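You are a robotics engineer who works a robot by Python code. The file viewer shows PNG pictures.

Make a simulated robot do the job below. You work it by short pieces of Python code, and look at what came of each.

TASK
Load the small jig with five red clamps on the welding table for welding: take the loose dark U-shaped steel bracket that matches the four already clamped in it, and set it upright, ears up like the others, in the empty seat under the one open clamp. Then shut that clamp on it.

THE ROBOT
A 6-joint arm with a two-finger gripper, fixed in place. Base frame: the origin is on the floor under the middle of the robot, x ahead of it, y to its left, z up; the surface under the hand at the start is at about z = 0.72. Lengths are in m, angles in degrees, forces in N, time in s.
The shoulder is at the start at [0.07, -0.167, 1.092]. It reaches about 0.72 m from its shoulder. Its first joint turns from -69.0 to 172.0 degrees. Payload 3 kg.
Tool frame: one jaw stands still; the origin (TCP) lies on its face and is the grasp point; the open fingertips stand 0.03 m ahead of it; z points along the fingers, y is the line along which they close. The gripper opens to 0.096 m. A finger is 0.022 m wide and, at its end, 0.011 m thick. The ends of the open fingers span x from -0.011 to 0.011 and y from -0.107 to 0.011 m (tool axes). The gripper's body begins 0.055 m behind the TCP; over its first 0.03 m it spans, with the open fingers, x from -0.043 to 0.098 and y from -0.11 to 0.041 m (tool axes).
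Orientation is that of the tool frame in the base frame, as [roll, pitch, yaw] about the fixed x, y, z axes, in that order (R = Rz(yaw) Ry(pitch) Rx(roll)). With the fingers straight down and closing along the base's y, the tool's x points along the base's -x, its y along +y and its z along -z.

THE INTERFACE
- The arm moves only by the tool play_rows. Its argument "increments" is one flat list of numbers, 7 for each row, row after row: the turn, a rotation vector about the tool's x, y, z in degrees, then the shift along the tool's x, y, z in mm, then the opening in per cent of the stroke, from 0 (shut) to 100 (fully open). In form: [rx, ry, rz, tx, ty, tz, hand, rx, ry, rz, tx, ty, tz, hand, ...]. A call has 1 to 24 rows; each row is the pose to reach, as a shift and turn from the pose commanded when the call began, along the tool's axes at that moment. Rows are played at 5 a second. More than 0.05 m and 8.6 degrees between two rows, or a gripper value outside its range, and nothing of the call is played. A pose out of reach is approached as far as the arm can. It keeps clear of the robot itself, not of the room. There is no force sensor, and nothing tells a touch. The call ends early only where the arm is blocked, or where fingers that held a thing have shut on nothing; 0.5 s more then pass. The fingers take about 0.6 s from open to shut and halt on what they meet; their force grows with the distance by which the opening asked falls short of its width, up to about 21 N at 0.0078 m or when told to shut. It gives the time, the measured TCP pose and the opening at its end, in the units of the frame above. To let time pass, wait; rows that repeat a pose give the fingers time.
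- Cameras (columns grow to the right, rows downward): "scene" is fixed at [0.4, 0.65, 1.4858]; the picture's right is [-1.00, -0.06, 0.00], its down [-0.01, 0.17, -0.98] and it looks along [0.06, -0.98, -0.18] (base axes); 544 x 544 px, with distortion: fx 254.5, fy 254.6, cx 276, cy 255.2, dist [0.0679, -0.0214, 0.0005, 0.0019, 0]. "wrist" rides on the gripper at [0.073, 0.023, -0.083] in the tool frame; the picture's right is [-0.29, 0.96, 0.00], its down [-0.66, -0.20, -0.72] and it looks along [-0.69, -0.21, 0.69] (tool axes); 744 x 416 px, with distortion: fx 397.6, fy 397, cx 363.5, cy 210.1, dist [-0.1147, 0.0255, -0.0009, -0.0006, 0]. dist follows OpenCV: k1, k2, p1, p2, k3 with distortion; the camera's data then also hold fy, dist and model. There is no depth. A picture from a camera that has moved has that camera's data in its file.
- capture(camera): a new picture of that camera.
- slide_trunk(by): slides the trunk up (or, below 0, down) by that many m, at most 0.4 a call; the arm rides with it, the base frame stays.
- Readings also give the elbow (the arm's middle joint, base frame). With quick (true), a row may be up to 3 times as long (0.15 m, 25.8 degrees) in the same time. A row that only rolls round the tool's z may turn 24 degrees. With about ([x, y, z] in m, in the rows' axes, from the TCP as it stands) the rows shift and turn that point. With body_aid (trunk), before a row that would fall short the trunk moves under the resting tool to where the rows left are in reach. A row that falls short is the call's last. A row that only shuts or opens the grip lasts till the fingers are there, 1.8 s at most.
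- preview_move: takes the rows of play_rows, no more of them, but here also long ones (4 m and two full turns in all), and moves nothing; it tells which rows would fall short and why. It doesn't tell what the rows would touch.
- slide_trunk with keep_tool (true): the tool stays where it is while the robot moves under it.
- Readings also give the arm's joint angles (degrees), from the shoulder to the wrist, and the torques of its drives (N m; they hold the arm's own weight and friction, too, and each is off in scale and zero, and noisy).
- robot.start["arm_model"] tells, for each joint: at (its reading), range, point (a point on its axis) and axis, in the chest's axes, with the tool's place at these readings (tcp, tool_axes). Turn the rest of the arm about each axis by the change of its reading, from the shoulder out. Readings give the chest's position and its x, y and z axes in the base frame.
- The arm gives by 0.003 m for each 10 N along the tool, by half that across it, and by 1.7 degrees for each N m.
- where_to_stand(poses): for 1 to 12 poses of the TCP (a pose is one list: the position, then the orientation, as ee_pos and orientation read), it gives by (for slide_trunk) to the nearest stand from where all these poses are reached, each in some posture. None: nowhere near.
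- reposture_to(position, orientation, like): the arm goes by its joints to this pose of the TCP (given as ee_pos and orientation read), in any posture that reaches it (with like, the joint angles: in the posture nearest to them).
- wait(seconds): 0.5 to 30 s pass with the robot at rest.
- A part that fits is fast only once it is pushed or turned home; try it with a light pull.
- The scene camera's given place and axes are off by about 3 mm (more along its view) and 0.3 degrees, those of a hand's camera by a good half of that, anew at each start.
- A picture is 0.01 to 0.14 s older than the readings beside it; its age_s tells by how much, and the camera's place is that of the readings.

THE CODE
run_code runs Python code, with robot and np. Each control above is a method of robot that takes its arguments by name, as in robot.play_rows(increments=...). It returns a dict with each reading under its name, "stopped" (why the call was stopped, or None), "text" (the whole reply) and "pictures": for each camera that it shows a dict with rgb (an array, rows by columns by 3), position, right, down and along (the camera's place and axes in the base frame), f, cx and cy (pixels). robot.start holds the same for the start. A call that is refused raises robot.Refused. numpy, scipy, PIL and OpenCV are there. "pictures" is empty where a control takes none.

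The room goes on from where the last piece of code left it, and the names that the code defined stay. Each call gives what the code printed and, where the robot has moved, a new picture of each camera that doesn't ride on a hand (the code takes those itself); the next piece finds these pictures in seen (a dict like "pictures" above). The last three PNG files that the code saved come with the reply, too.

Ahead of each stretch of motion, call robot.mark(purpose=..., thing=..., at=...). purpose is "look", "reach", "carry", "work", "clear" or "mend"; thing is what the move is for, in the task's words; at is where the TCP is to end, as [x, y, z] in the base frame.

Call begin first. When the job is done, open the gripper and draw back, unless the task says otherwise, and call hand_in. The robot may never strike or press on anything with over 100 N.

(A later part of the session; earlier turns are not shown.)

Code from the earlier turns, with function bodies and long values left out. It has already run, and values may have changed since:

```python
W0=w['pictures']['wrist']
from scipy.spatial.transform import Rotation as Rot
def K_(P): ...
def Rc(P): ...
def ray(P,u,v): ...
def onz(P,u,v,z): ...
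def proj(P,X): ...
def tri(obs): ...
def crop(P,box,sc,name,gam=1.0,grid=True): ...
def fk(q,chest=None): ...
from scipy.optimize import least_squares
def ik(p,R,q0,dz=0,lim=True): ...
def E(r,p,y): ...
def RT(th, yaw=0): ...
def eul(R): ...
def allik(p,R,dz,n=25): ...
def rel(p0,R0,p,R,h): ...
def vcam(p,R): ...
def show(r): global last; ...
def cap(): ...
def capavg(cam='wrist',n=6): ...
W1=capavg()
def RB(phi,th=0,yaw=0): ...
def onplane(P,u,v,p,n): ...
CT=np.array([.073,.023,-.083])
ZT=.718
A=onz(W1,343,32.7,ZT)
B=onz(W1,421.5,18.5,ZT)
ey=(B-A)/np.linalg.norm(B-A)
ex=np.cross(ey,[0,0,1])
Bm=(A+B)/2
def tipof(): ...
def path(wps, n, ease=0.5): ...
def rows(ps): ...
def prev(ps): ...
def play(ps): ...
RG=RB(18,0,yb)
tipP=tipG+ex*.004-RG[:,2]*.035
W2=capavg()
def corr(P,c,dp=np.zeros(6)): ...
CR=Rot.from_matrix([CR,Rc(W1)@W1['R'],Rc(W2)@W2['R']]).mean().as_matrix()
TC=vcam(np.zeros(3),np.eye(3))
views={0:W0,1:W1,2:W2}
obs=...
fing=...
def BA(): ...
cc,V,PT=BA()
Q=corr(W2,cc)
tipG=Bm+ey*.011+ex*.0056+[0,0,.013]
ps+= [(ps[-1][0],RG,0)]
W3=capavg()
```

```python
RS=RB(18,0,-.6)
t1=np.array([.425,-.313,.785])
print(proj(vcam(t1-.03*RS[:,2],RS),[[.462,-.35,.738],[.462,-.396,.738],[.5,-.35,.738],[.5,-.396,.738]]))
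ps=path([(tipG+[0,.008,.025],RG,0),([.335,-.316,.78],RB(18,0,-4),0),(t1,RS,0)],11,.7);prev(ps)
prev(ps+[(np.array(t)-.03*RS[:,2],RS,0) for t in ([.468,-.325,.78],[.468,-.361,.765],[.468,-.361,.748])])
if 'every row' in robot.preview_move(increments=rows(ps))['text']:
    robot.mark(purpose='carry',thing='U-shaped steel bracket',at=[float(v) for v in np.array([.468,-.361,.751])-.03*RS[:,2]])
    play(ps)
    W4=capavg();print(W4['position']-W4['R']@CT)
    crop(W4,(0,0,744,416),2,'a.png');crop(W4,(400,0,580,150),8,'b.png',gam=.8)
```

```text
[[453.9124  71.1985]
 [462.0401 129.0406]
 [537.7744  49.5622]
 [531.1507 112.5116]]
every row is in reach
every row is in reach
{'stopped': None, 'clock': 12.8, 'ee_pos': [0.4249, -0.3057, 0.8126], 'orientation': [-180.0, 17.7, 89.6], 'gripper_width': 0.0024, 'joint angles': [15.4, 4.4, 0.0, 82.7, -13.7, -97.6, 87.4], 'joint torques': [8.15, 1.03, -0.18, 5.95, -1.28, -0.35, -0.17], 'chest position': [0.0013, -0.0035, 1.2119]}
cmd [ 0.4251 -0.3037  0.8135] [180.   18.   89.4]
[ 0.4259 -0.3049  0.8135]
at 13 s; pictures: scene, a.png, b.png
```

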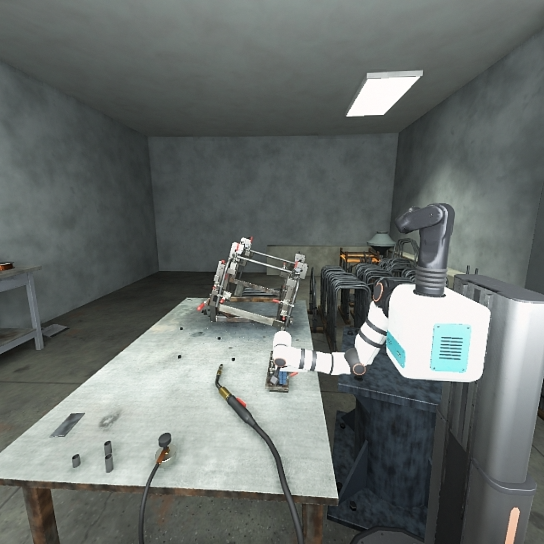

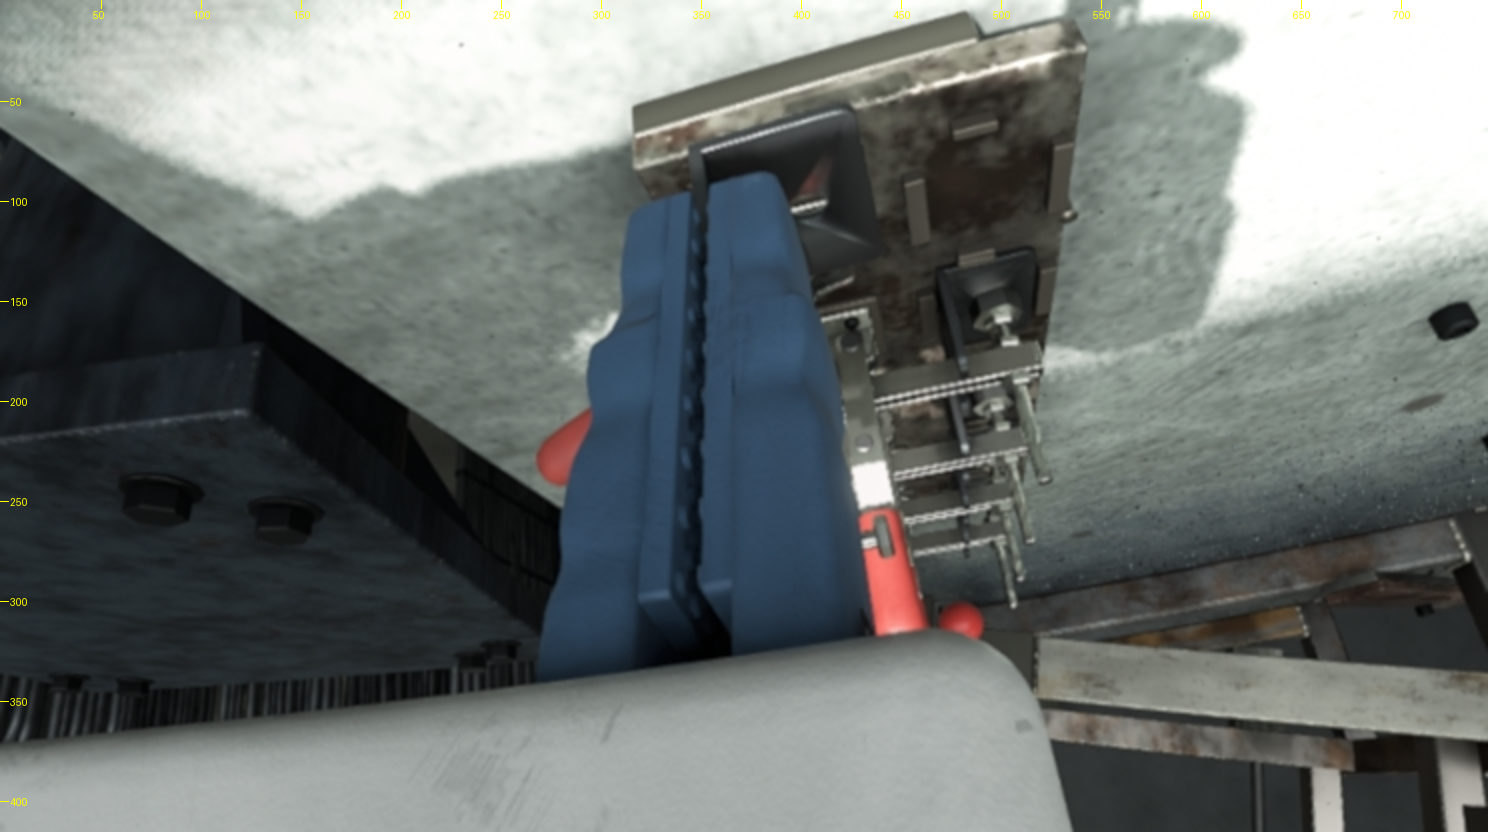

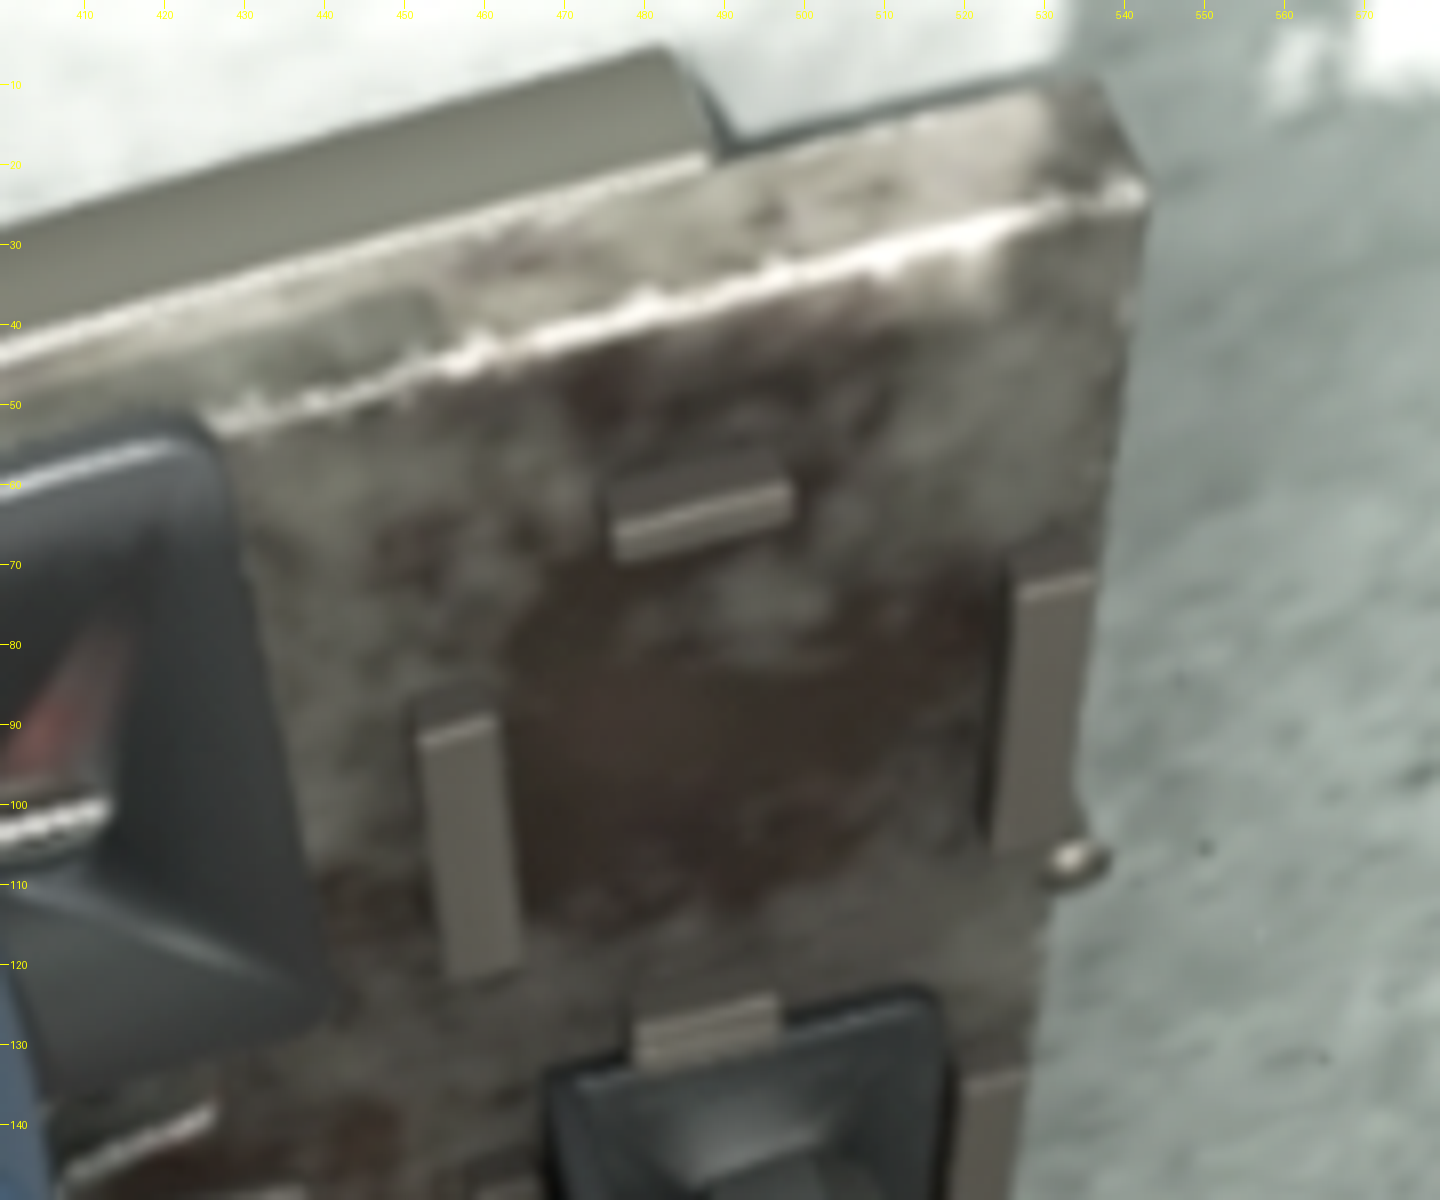

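```python
views.update({3:W3,4:W4})
obs['c++'].append((4,542.5,23.5));obs['c-+'].append((4,316.5,82))
obs['fy']=[(0,463,68.5),(1,482.3,277.9),(4,487.3,64.6)]
obs['fxm']=[(1,465,270.8),(4,461.3,88.5)]
obs['fxm2']=[(0,432.3,63.3),(4,455.5,122.5)]
obs['fxp']=[(1,469.3,299),(4,536.3,70.3)]
obs['foot']=[(1,482.5,178),(4,315.5,53)]
obs['ball']+=[(3,652.5,319.5),(4,479.5,310)]
obs['B'].append((3,343.5,72));obs['hole'].append((3,403,101.7))
obs['nut']=[(0,278,272.5),(4,726,160)]
cc,V,PT=BA()
for k in PT: print(k,PT[k])
Q=V[4];zf=PT['fy'][2]
for n,p in [('+y',(476,65.5)),('+y',(498,59.5)),('+y',(498.7,63.7)),('+y',(476.7,69.7)),('-x',(451.8,91.3)),('-x',(461.3,88.5)),('-x',(464.8,120)),('-x',(455.5,122.5)),('+x',(526.3,72.7)),('+x',(536.3,70.3)),('+x',(523.5,106)),('-y',(478.7,128)),('-y',(496.3,123.5)),('-y2',(479,133.5))]:
    print(n,onz(Q,*p,zf))
zp=PT['c++'][2];a=onz(Q,542.5,23.5,zp);b=onz(Q,316.5,82,zp);print(a,b,np.degrees(np.arctan2(*(a-b)[[1,0]])))
Q=V[3];zt=PT['B'][2]
for p,z in [((343.5,72),0),((415,51.7),0),((427.5,60),.0025),((440,121),.0025),((433,130),.0025),((405,137.2),.0025)]: print(p,onz(Q,*p,zt+z))
crop(W4,(400,110,560,320),6,'a.png',gam=.7)
```

```text
cost 281.79658809585595 c [-0.0022  0.0037 -0.0018 -0.0061 -0.0129 -0.0208] g [-0.0001  0.001  -0.0001]
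[[ 0.0029 -0.0017  0.0004  0.0022 -0.0033  0.0097]
 [ 0.0006 -0.      0.001   0.0001  0.0038  0.001 ]
 [-0.0003  0.     -0.0007 -0.0028 -0.0008  0.0017]
 [-0.0012  0.0007 -0.0009 -0.0027 -0.0015  0.0004]
 [-0.002   0.001   0.0001  0.0065  0.0114 -0.0057]]
c++ [ 0.504  -0.3365  0.7432]
c-+ [ 0.4046 -0.3334  0.742 ]
c-- [ 0.3958 -0.6126  0.7406]
bolt3 [ 0.4369 -0.4711  0.7488]
bolt2 [ 0.4352 -0.5254  0.7482]
bolt1 [ 0.4338 -0.5789  0.7471]
bolt5 [ 0.4409 -0.3603  0.7495]
hole [ 0.3074 -0.3738  0.7215]
B [ 0.294  -0.3509  0.7208]
ball [ 0.4547 -0.7229  0.7841]
fy [ 0.479  -0.3476  0.7472]
fxm [ 0.4667 -0.3589  0.747 ]
fxm2 [ 0.4614 -0.3821  0.7481]
fxp [ 0.5022 -0.3604  0.7469]
foot [ 0.4051 -0.3335  0.7228]
nut [ 0.9006 -0.831   0.6275]
+y [ 0.4742 -0.3464  0.7472]
+y [ 0.484  -0.3465  0.7472]
+y [ 0.4843 -0.3492  0.7472]
+y [ 0.4744 -0.3491  0.7472]
-x [ 0.4621 -0.3588  0.7472]
-x [ 0.4666 -0.3587  0.7472]
-x [ 0.4667 -0.3837  0.7472]
-x [ 0.4618 -0.3837  0.7472]
+x [ 0.4975 -0.3601  0.7472]
+x [ 0.5022 -0.3603  0.7472]
+x [ 0.4978 -0.3851  0.7472]
-y [ 0.4738 -0.3941  0.7472]
-y [ 0.4835 -0.3942  0.7472]
-y2 [ 0.4738 -0.3994  0.7472]
[ 0.5043 -0.3367  0.7432] [ 0.4048 -0.3318  0.7432] -2.823711079384464
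(343.5, 72) [ 0.294  -0.3509  0.7208]
(415, 51.7) [ 0.318  -0.3538  0.7208]
(427.5, 60) [ 0.321  -0.3567  0.7233]
(440, 121) [ 0.3177 -0.3898  0.7233]
(433, 130) [ 0.3138 -0.394   0.7233]
(405, 137.2) [ 0.3022 -0.3928  0.7233]
at 13 s; pictures: a.png
```

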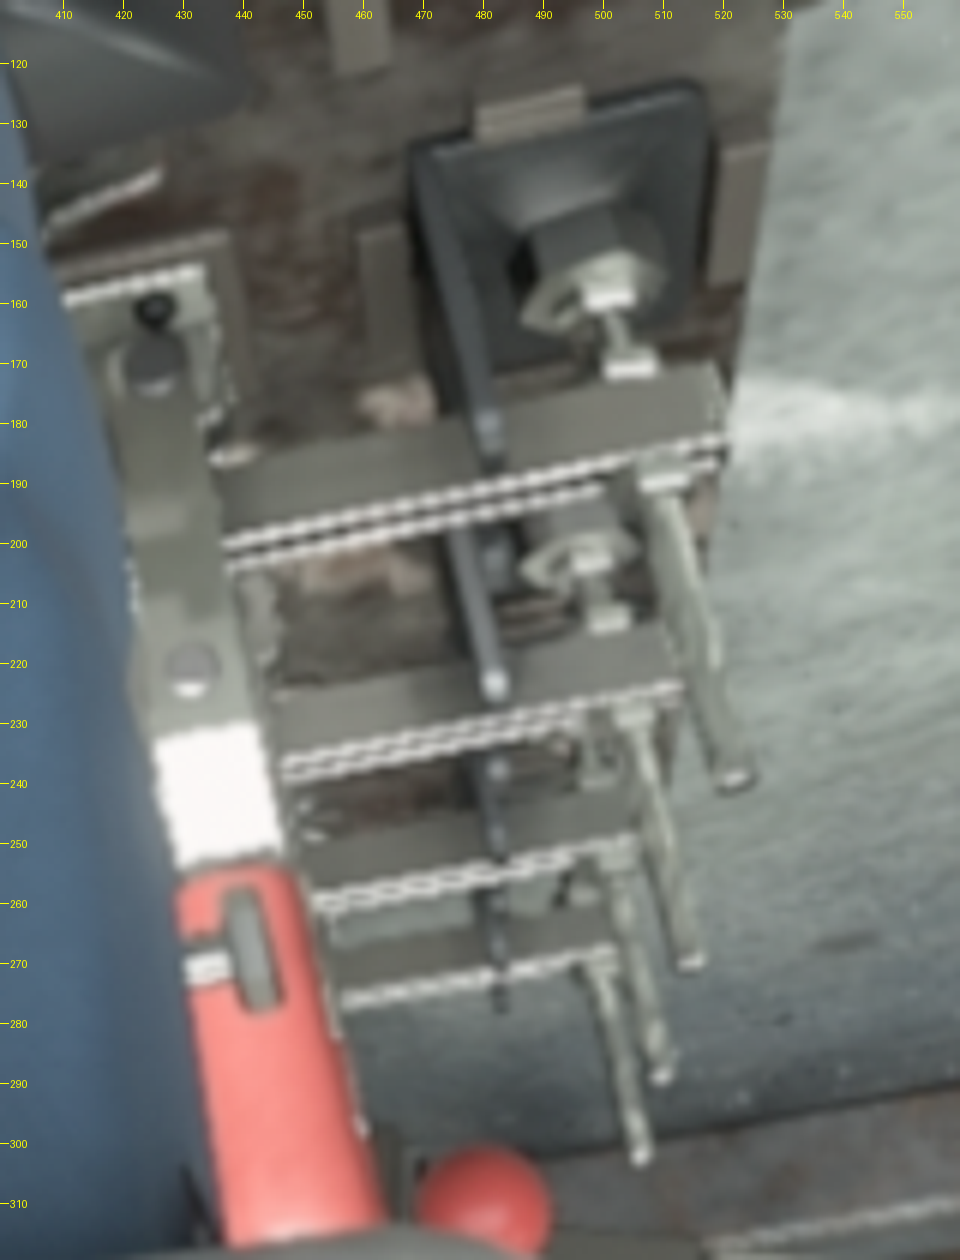

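```python
obs.pop('nut')
cc,V,PT=BA()
for k in PT: print(k,PT[k],[(i,(proj(V[i],PT[k])[0]-[u,v]).round(1).tolist()) for i,u,v in obs[k]])
Q=V[4];zf=PT['fy'][2]
F4=[('+y',(476,65.5)),('+y',(498,59.5)),('+y',(498.7,63.7)),('+y',(476.7,69.7)),('-x',(451.8,91.3)),('-x',(461.3,88.5)),('-x',(464.8,120)),('-x',(455.5,122.5)),('+x',(526.3,72.7)),('+x',(536.3,70.3)),('+x',(523.5,106)),('-y',(478.7,128)),('-y',(496.3,123.5)),('-y2',(479,133.5))]
for n,p in F4: print(n,onz(Q,*p,zf))
zp=PT['c++'][2];a=onz(Q,542.5,23.5,zp);b=onz(Q,316.5,82,zp);print(a,b,np.degrees(np.arctan2(*(a-b)[[1,0]])))
for n,p,y in [('disc5',(441.5,267),-.372),('disc4',(499,157),-.423),('arm4 top',(480,191.5),-.423),('sp4',(522,239),-.423),('piv4',(425,169),-.415),('link4',(431,221),-.415),('h5 tip',(280,229),-.372)]: print(n,onplane(Q,*p,[0,y,0],[0,1,0]))
for n,p,y in [('h5 tipc',(603,150),-.372),('h5 end',(584,163),-.372),('h5 base',(673,87),-.372),('link5',(717,35),-.364),('piv4',(725.5,79),-.415),('armpiv4',(703,118),-.417)]: print(n,onplane(V[2],*p,[0,y,0],[0,1,0]))
print(tri([(V[2],603,150),(V[3],665,228),(V[4],281,228),(V[1],434,217)]))
Q=V[3];zt=PT['B'][2]
for p,z in [((343.5,72),0),((415,51.7),0),((427.5,60),.0025),((440,121),.0025),((433,130),.0025),((405,137.2),.0025)]: print(p,onz(Q,*p,zt+z))
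```

```text
cost 14.214454885671831 c [-0.0003  0.001  -0.0012  0.0051 -0.0035 -0.0017] g [0.0001 0.0009 0.0001]
[[-0.0001  0.0003  0.0001 -0.0017  0.0001  0.0009]
 [ 0.0007 -0.0004  0.0001  0.0008  0.0015  0.0002]
 [ 0.0003 -0.0001 -0.0001 -0.0003  0.0003  0.0003]
 [-0.0011  0.0007 -0.0002 -0.0003 -0.0009 -0.0003]
 [ 0.0001 -0.0004  0.0001  0.0011 -0.0002 -0.001 ]]
c++ [ 0.5024 -0.3365  0.7405] [(0, [0.2, 0.1]), (1, [-0.3, 0.4]), (4, [-0.2, -0.2])]
c-+ [ 0.4032 -0.335   0.7401] [(0, [0.7, -0.2]), (1, [-0.2, -0.3]), (4, [0.3, 0.2])]
c-- [ 0.3988 -0.6149  0.7425] [(0, [-0.1, -0.1]), (1, [0.1, 0.1])]
bolt3 [ 0.4385 -0.4723  0.7476] [(0, [0.1, 0.0]), (1, [-0.1, -0.0])]
bolt2 [ 0.4374 -0.5268  0.7482] [(0, [-0.1, -0.0]), (1, [0.0, 0.0])]
bolt1 [ 0.4366 -0.5805  0.7483] [(0, [0.1, 0.1]), (1, [-0.1, -0.0])]
bolt5 [ 0.4407 -0.3609  0.7465] [(0, [-0.7, 0.0]), (1, [0.4, 0.0])]
hole [ 0.307  -0.3763  0.7191] [(1, [-0.0, 0.3]), (2, [0.3, 0.1]), (3, [-0.4, -0.1])]
B [ 0.2933 -0.3535  0.7181] [(1, [-0.1, 0.1]), (2, [-0.1, -0.1]), (3, [-0.0, 0.1])]
ball [ 0.457  -0.7264  0.7815] [(0, [-0.2, -0.4]), (2, [-0.2, -0.0]), (3, [0.3, 0.0]), (4, [0.2, 0.1])]
fy [ 0.478  -0.3478  0.7446] [(0, [0.1, 0.1]), (1, [-0.2, 0.4]), (4, [-0.2, -0.2])]
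fxm [ 0.4656 -0.3592  0.7447] [(1, [0.1, -0.2]), (4, [0.1, 0.1])]
fxm2 [ 0.4605 -0.3826  0.7458] [(0, [-0.0, 0.2]), (4, [-0.1, -0.0])]
fxp [ 0.5007 -0.36    0.7443] [(1, [0.1, -0.4]), (4, [0.2, 0.2])]
foot [ 0.4033 -0.3352  0.7209] [(1, [0.1, -0.1]), (4, [0.1, 0.1])]
+y [ 0.4731 -0.3468  0.7446]
+y [ 0.4828 -0.3465  0.7446]
+y [ 0.4831 -0.3492  0.7446]
+y [ 0.4733 -0.3495  0.7446]
-x [ 0.4611 -0.3595  0.7446]
-x [ 0.4656 -0.3592  0.7446]
-x [ 0.4656 -0.384   0.7446]
-x [ 0.4606 -0.3842  0.7446]
+x [ 0.4959 -0.3595  0.7446]
+x [ 0.5004 -0.3596  0.7446]
+x [ 0.496  -0.3841  0.7446]
-y [ 0.4725 -0.3941  0.7446]
-y [ 0.482  -0.3938  0.7446]
-y2 [ 0.4725 -0.3993  0.7446]
[ 0.5025 -0.3366  0.7405] [ 0.4033 -0.3345  0.7405] -1.2185995706083474
disc5 [ 0.4402 -0.372   0.8234]
disc4 [ 0.4828 -0.423   0.7483]
arm4 top [ 0.467 -0.423  0.768]
sp4 [ 0.4825 -0.423   0.8011]
piv4 [ 0.4388 -0.415   0.7497]
link4 [ 0.4366 -0.415   0.7834]
h5 tip [ 0.3662 -0.372   0.7901]
h5 tipc [ 0.3698 -0.372   0.7882]
h5 end [ 0.363  -0.372   0.7909]
h5 base [ 0.3978 -0.372   0.7727]
link5 [ 0.4129 -0.364   0.7637]
piv4 [ 0.4411 -0.415   0.7489]
armpiv4 [ 0.4261 -0.417   0.7631]
(array([ 0.3683, -0.3692,  0.7899]), [array([-1.9,  1.5]), array([0.9, 2.1]), array([ 0.2, -2.2]), array([0.3, 0.7])])
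(343.5, 72) [ 0.2933 -0.3535  0.7181]
(415, 51.7) [ 0.3179 -0.356   0.7181]
(427.5, 60) [ 0.3209 -0.3589  0.7206]
(440, 121) [ 0.3175 -0.3927  0.7206]
(433, 130) [ 0.3136 -0.3972  0.7206]
(405, 137.2) [ 0.3017 -0.3963  0.7206]
at 13 s; pictures: none, as the robot has not moved
```

```python
def tocam(P,X): return Rc(P)@(np.array(X)-P['position'])
def fromcam(P,x): return Rc(P).T@x+P['position']
Bc=tocam(V[3],PT['B']);Bnow=fromcam(V[4],Bc);print(Bnow,Bnow-tipof())
Bgoal=np.array([.4670,-.3505,.7403])
tipS=tipof()+Bgoal-Bnow;print(tipS)
RS=RB(18,0,-.9)
ps=path([([.463,-.325,.778],RS,0),(tipS+[0,0,.009],RS,0)],8,.8);prev(ps)
play(ps)
W5=capavg();print(W5['position']-W5['R']@CT)
crop(W5,(0,0,744,416),2,'a.png');crop(W5,(310,10,490,170),8,'b.png',gam=.7)
```

```text
[ 0.4241 -0.3049  0.7708] [-0.0009  0.0081 -0.0142]
[ 0.4679 -0.3586  0.7545]
every row is in reach
{'stopped': None, 'clock': 15.3, 'ee_pos': [0.469, -0.3488, 0.7906], 'orientation': [-179.8, 18.1, 89.0], 'gripper_width': 0.0024, 'joint angles': [28.0, 9.2, 0.0, 58.6, -10.1, -86.0, 87.4], 'joint torques': [10.03, 2.47, -0.16, 5.78, -1.14, -0.33, -0.2], 'chest position': [0.0014, -0.0032, 1.2113]}
cmd [ 0.468  -0.3493  0.7921] [180.   18.   89.1]
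[ 0.4706 -0.3492  0.7909]
at 15 s; pictures: scene, a.png, b.png
```

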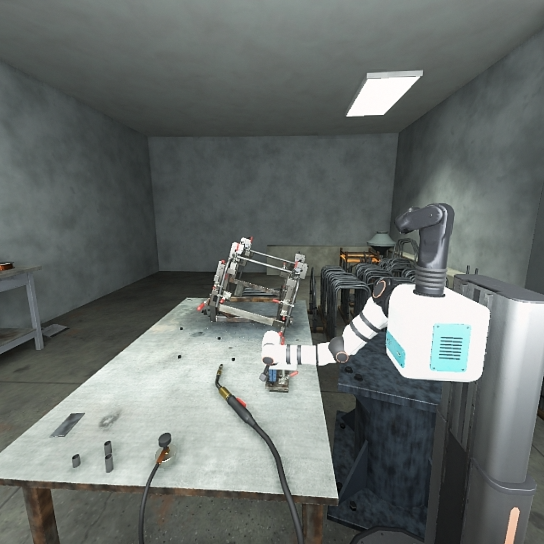

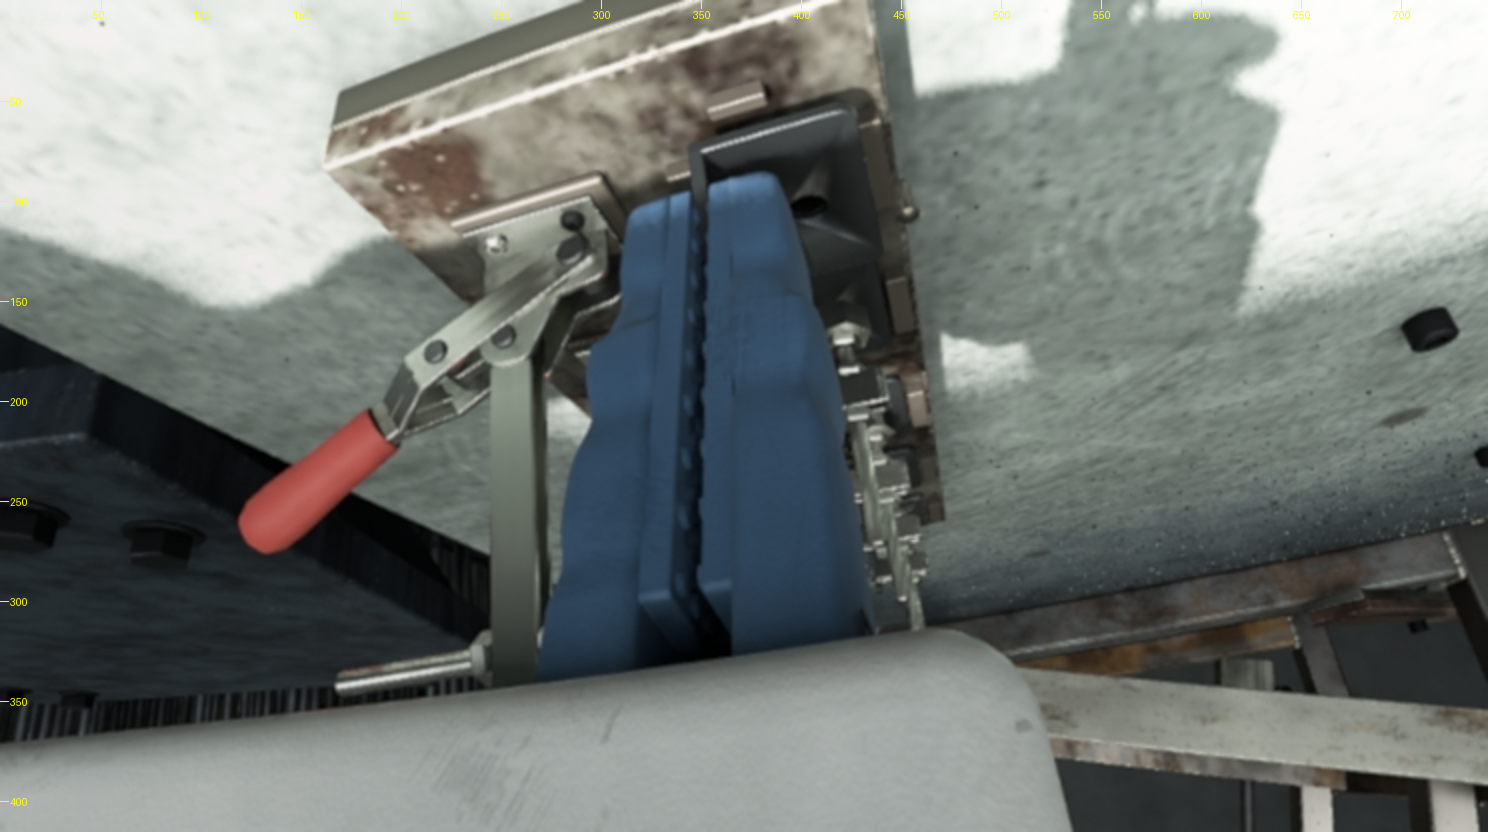

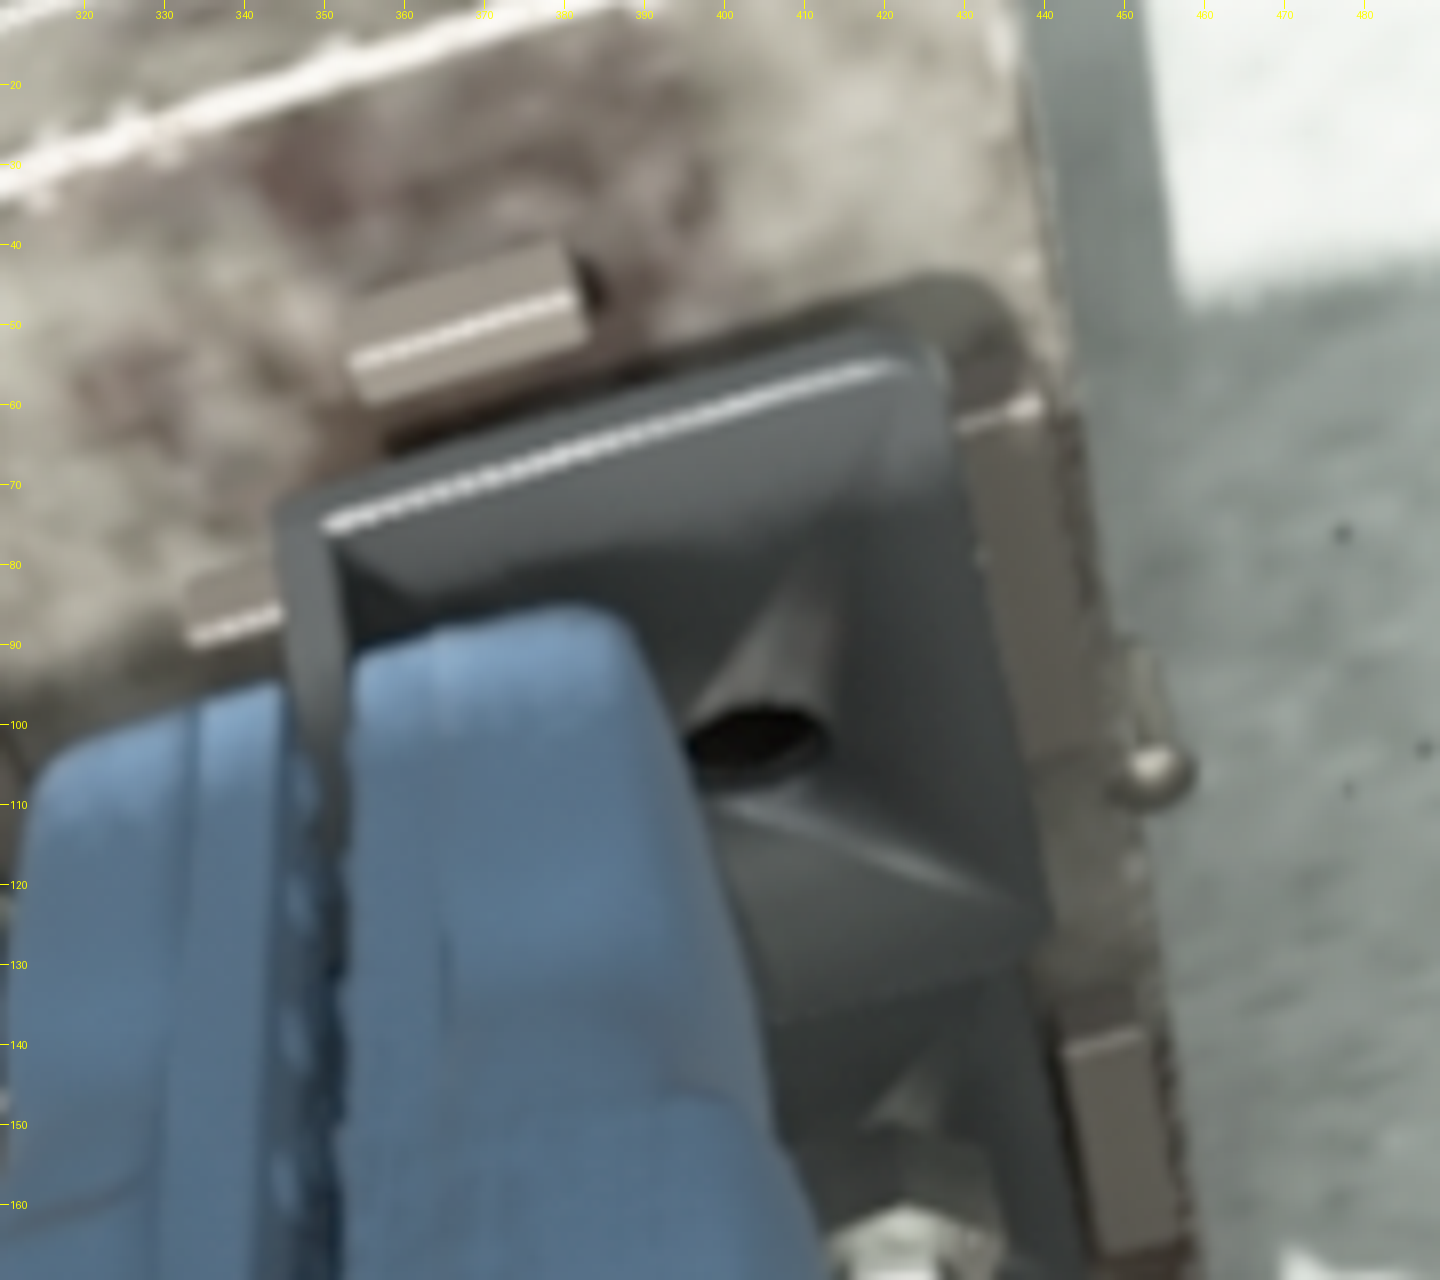

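```python
views[5]=W5
obs['fy'].append((5,368.2,53))
obs['fxp'].append((5,440,59.5))
obs['c-+'].append((5,161.5,84));obs['foot'].append((5,169,46))
obs['fxm3']=[(4,451.8,91.3),(5,333,90)]
obs['bolt5'].append((5,285.3,109.5))
obs['spat']=[(4,534,107.3),(5,453.7,106.2)]
obs['f4']=[(4,519.5,135),(5,442.3,141)]
obs['nut']=[(4,726,160),(5,714,164)]
cc,V,PT=BA()
for k in PT: print(k,PT[k],[(i,(proj(V[i],PT[k])[0]-[u,v]).round(1).tolist()) for i,u,v in obs[k]])
zf=PT['fy'][2]
for n,p in F4: print(n,onz(V[4],*p,zf))
Bc=tocam(V[3],PT['B']);zt=PT['B'][2]
BP=[tocam(V[3],onz(V[3],*p,zt+z)) for p,z in [((343.5,72),0),((415,51.7),0),((427.5,60),.0025),((440,121),.0025),((433,130),.0025),((405,137.2),.0025)]]
for b in BP: print(fromcam(V[5],b))
```

```text
cost 16.876000177792754 c [-0.0003  0.001  -0.0012  0.005  -0.0035 -0.0014] g [0.0001 0.0009 0.0001]
[[-0.0001  0.0003  0.0001 -0.0017  0.      0.0009]
 [ 0.0007 -0.0005  0.      0.0008  0.0013  0.0002]
 [ 0.0003 -0.0001 -0.0001 -0.0006  0.0002  0.0003]
 [-0.0011  0.0007 -0.0003 -0.0005 -0.001  -0.0003]
 [ 0.0002 -0.0004  0.      0.0005 -0.0009 -0.0011]
 [-0.     -0.      0.0003  0.0013  0.0007 -0.0001]]
c++ [ 0.5025 -0.3364  0.7402] [(0, [0.2, 0.2]), (1, [-0.3, 0.5]), (4, [-0.2, -0.2])]
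c-+ [ 0.4032 -0.3352  0.7399] [(0, [0.6, -0.1]), (1, [-0.4, -0.1]), (4, [0.4, 0.5]), (5, [-0.2, -0.4])]
c-- [ 0.3988 -0.615   0.7423] [(0, [-0.1, -0.1]), (1, [0.1, 0.1])]
bolt3 [ 0.4386 -0.4723  0.7473] [(0, [0.1, 0.0]), (1, [-0.1, -0.0])]
bolt2 [ 0.4374 -0.5269  0.7479] [(0, [-0.1, -0.0]), (1, [0.0, 0.0])]
bolt1 [ 0.4366 -0.5806  0.7481] [(0, [0.1, 0.1]), (1, [-0.1, -0.0])]
bolt5 [ 0.4408 -0.3608  0.746 ] [(0, [-0.6, -0.0]), (1, [0.5, -0.2]), (5, [0.1, 0.1])]
hole [ 0.307  -0.3763  0.7189] [(1, [-0.0, 0.3]), (2, [0.2, 0.1]), (3, [-0.4, -0.1])]
B [ 0.2932 -0.3535  0.7179] [(1, [-0.1, 0.1]), (2, [-0.1, -0.1]), (3, [-0.0, 0.1])]
ball [ 0.4571 -0.7267  0.7812] [(0, [-0.2, -0.4]), (2, [-0.2, -0.1]), (3, [0.3, -0.0]), (4, [0.2, 0.2])]
fy [ 0.478  -0.3478  0.7443] [(0, [0.1, 0.1]), (1, [-0.2, 0.4]), (4, [-0.3, -0.2]), (5, [0.0, 0.0])]
fxm [ 0.4656 -0.3592  0.7445] [(1, [0.1, -0.1]), (4, [0.1, 0.1])]
fxm2 [ 0.4605 -0.3826  0.7455] [(0, [-0.0, 0.2]), (4, [-0.1, -0.0])]
fxp [ 0.5008 -0.3601  0.744 ] [(1, [0.0, -0.3]), (4, [0.3, 0.2]), (5, [-0.1, -0.1])]
foot [ 0.4033 -0.335   0.7205] [(1, [0.3, -0.2]), (4, [0.0, -0.4]), (5, [0.1, 0.5])]
fxm3 [ 0.461  -0.3589  0.745 ] [(4, [0.0, 0.4]), (5, [-0.0, -0.3])]
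spat [ 0.503  -0.3918  0.7409] [(4, [-0.0, -0.2]), (5, [0.0, 0.2])]
f4 [ 0.4951 -0.4094  0.7449] [(4, [0.0, 0.1]), (5, [-0.0, -0.1])]
nut [ 0.68   -0.5384  0.7306] [(4, [-0.1, -0.3]), (5, [0.1, 0.2])]
+y [ 0.4731 -0.3468  0.7443]
+y [ 0.4828 -0.3465  0.7443]
+y [ 0.4831 -0.3492  0.7443]
+y [ 0.4733 -0.3495  0.7443]
-x [ 0.4611 -0.3595  0.7443]
-x [ 0.4656 -0.3592  0.7443]
-x [ 0.4656 -0.384   0.7443]
-x [ 0.4607 -0.3842  0.7443]
+x [ 0.4959 -0.3595  0.7443]
+x [ 0.5005 -0.3595  0.7443]
+x [ 0.496  -0.3841  0.7443]
-y [ 0.4725 -0.394   0.7443]
-y [ 0.482  -0.3937  0.7443]
-y2 [ 0.4725 -0.3993  0.7443]
[ 0.4684 -0.3491  0.7482]
[ 0.4931 -0.3495  0.7482]
[ 0.4964 -0.3521  0.7507]
[ 0.496  -0.3861  0.7508]
[ 0.4925 -0.3909  0.7508]
[ 0.4805 -0.3911  0.7508]
at 15 s; pictures: none, as the robot has not moved
```

```python
t=tipof()
ps=[(t+np.array(d)*1e-3-.03*RS[:,2],RS,0) for d in ([-.9,-.9,-.7],[-1.4,-1.4,-2],[-1.4,-1.4,-4.5],[-1.4,-1.4,-7],[-1.4,-1.4,-8.6])]
play(ps)
W6=capavg();print(W6['position']-W6['R']@CT)
crop(W6,(0,0,744,416),2,'a.png');crop(W6,(310,10,490,170),8,'b.png',gam=.7)
```

```text
{'stopped': None, 'clock': 16.5, 'ee_pos': [0.4679, -0.3512, 0.7867], 'orientation': [-179.8, 18.3, 89.0], 'gripper_width': 0.0024, 'joint angles': [27.7, 9.4, 0.0, 57.6, -10.1, -84.8, 87.5], 'joint torques': [8.88, 1.33, -0.17, 4.53, -0.73, 0.03, -0.13], 'chest position': [0.0007, -0.0021, 1.2129]}
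cmd [ 0.4666 -0.3507  0.7835] [180.   18.   89.1]
[ 0.4669 -0.3503  0.7868]
at 17 s; pictures: scene, a.png, b.png
```

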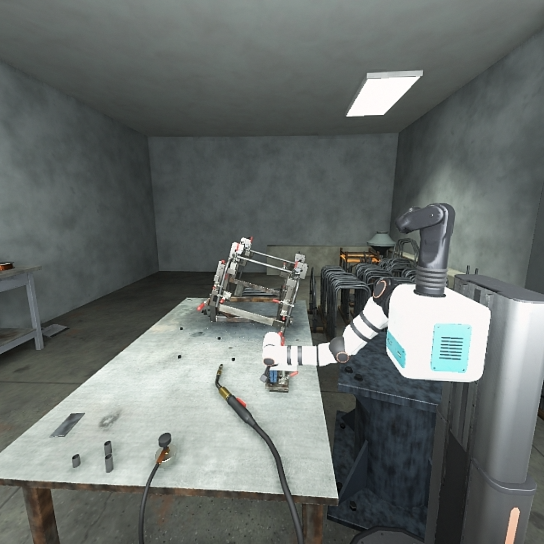

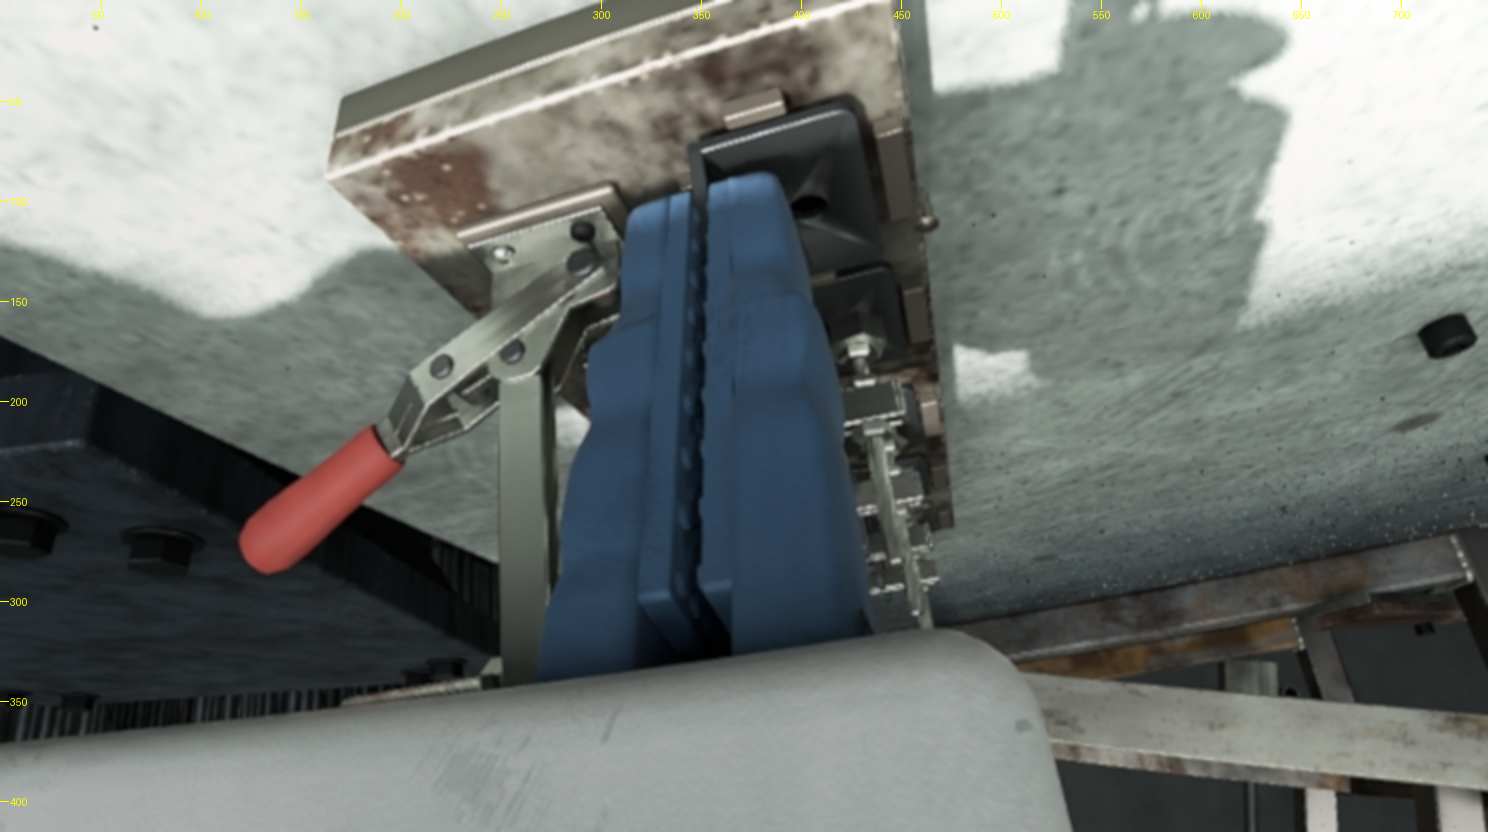

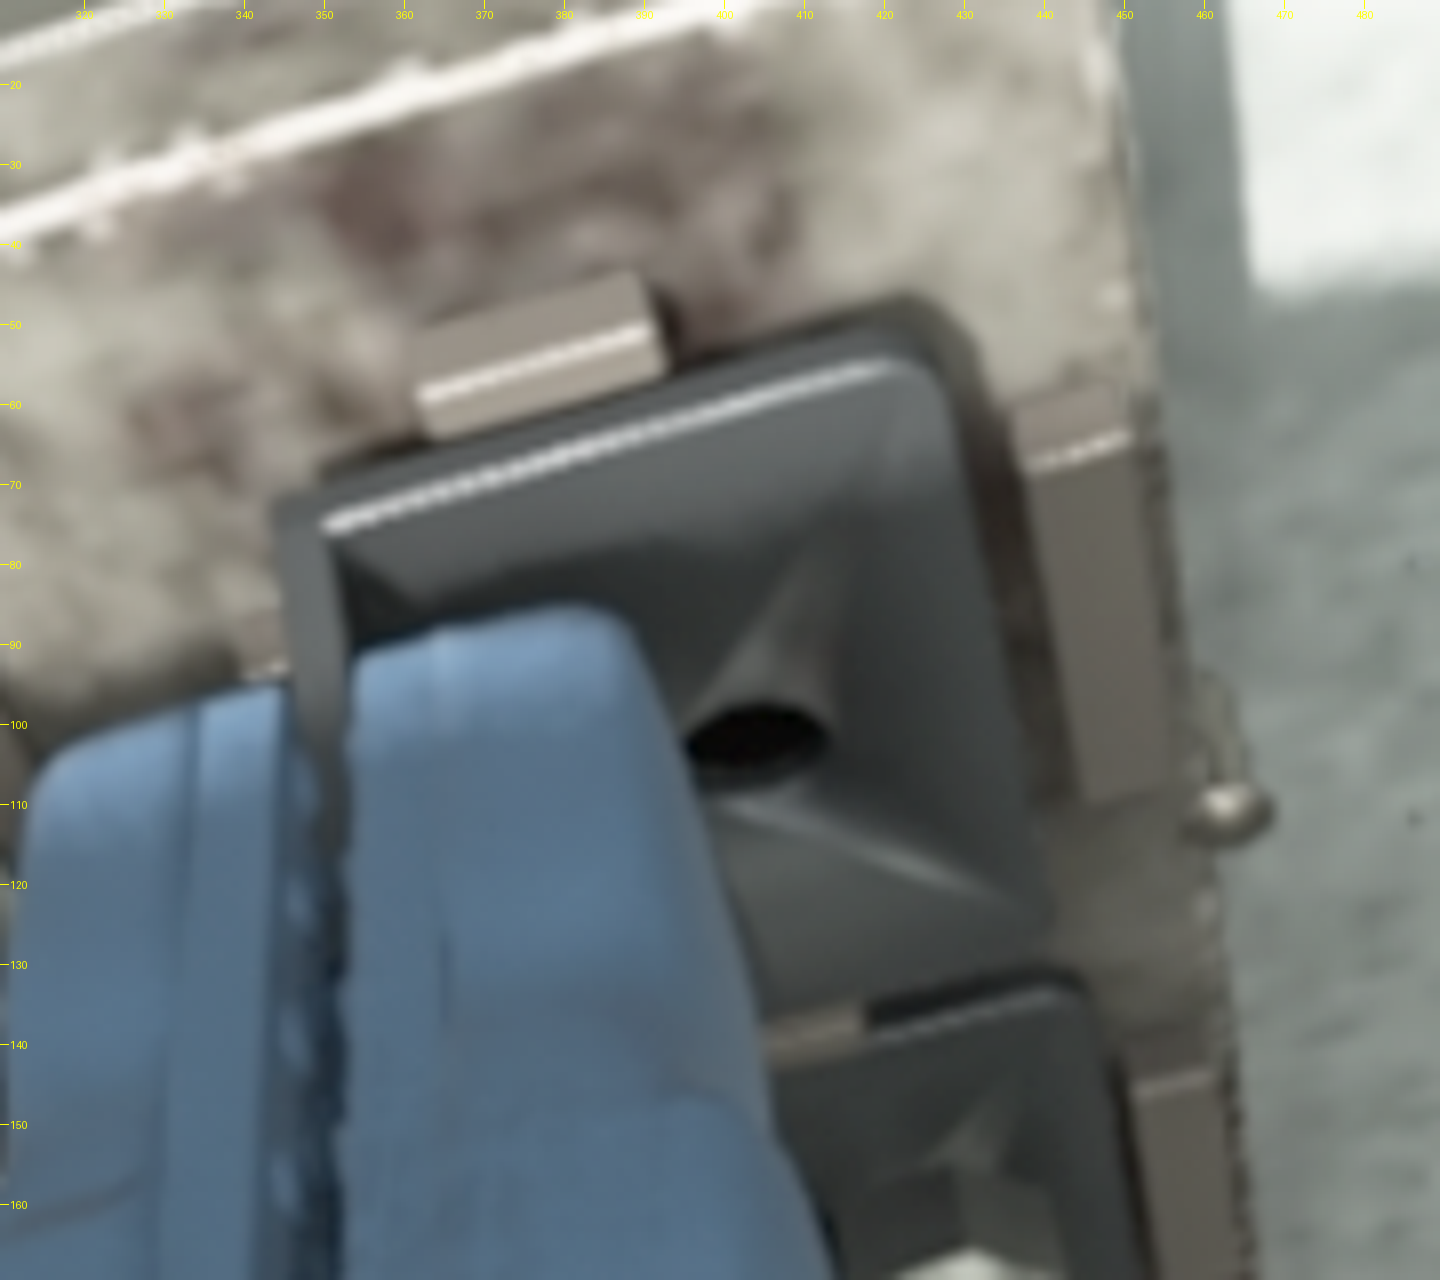

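```python
def locate(W,ob):
    def f(dp):
        Q=corr(W,cc,dp);return np.concatenate([dp[:3]/.001,dp[3:]/.002]+[(proj(Q,PT[k])[0]-uv)/.5 for k,uv in ob.items()])
    r=least_squares(f,np.zeros(6),x_scale=.001);print(r.x,r.fun[6:]*.5);return corr(W,cc,r.x)
Q6=locate(W6,{'fy':(377.2,57.5),'fxp':(451,63.5),'c-+':(163,89),'foot':(170,49.5),'bolt5':(290.7,115),'spat':(463.3,111),'f4':(450.8,145.7),'nut':(723,167.3),'fxm3':(339.7,94)})
for b in BP: print(fromcam(Q6,b))
```

```text
[ 0.0005 -0.0007 -0.0005  0.0007  0.0007  0.0016] [ 0.0794 -0.3854 -0.1292  0.0495 -0.4803 -0.535   0.4245  0.2112  0.0476 -0.0807 -0.1603 -0.03   -0.1205  0.2655 -0.1059 -0.0399  0.4033  0.6   ]
[ 0.4653 -0.3509  0.7432]
[ 0.49   -0.3513  0.7432]
[ 0.4933 -0.3539  0.7457]
[ 0.4929 -0.3879  0.7459]
[ 0.4893 -0.3927  0.7459]
[ 0.4774 -0.3928  0.7459]
at 17 s; pictures: none, as the robot has not moved
```

```python
t=tipof()
ps=[(t+np.array(d)*1e-3-.03*RS[:,2],RS,0) for d in ([.6,0,1.6],[1.4,.1,1.8],[1.5,.1,1.0],[1.5,.1,0])]
robot.mark(purpose='mend',thing='U-shaped steel bracket',at=[float(v) for v in ps[-1][0]])
play(ps)
W7=capavg();print(W7['position']-W7['R']@CT)
crop(W7,(0,0,744,416),2,'a.png');crop(W7,(310,10,490,170),8,'b.png',gam=.7)
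```

```text
{'stopped': None, 'clock': 17.7, 'ee_pos': [0.468, -0.3514, 0.7824], 'orientation': [-179.9, 18.2, 89.0], 'gripper_width': 0.0024, 'joint angles': [27.9, 9.3, 0.0, 56.8, -10.1, -84.2, 87.7], 'joint torques': [10.28, 2.4, -0.23, 5.78, -1.08, -0.27, -0.19], 'chest position': [0.0009, -0.0017, 1.2125]}
cmd [ 0.4681 -0.3506  0.7835] [180.   18.   89.1]
[ 0.4685 -0.3508  0.7824]
at 18 s; pictures: scene, a.png, b.png
```

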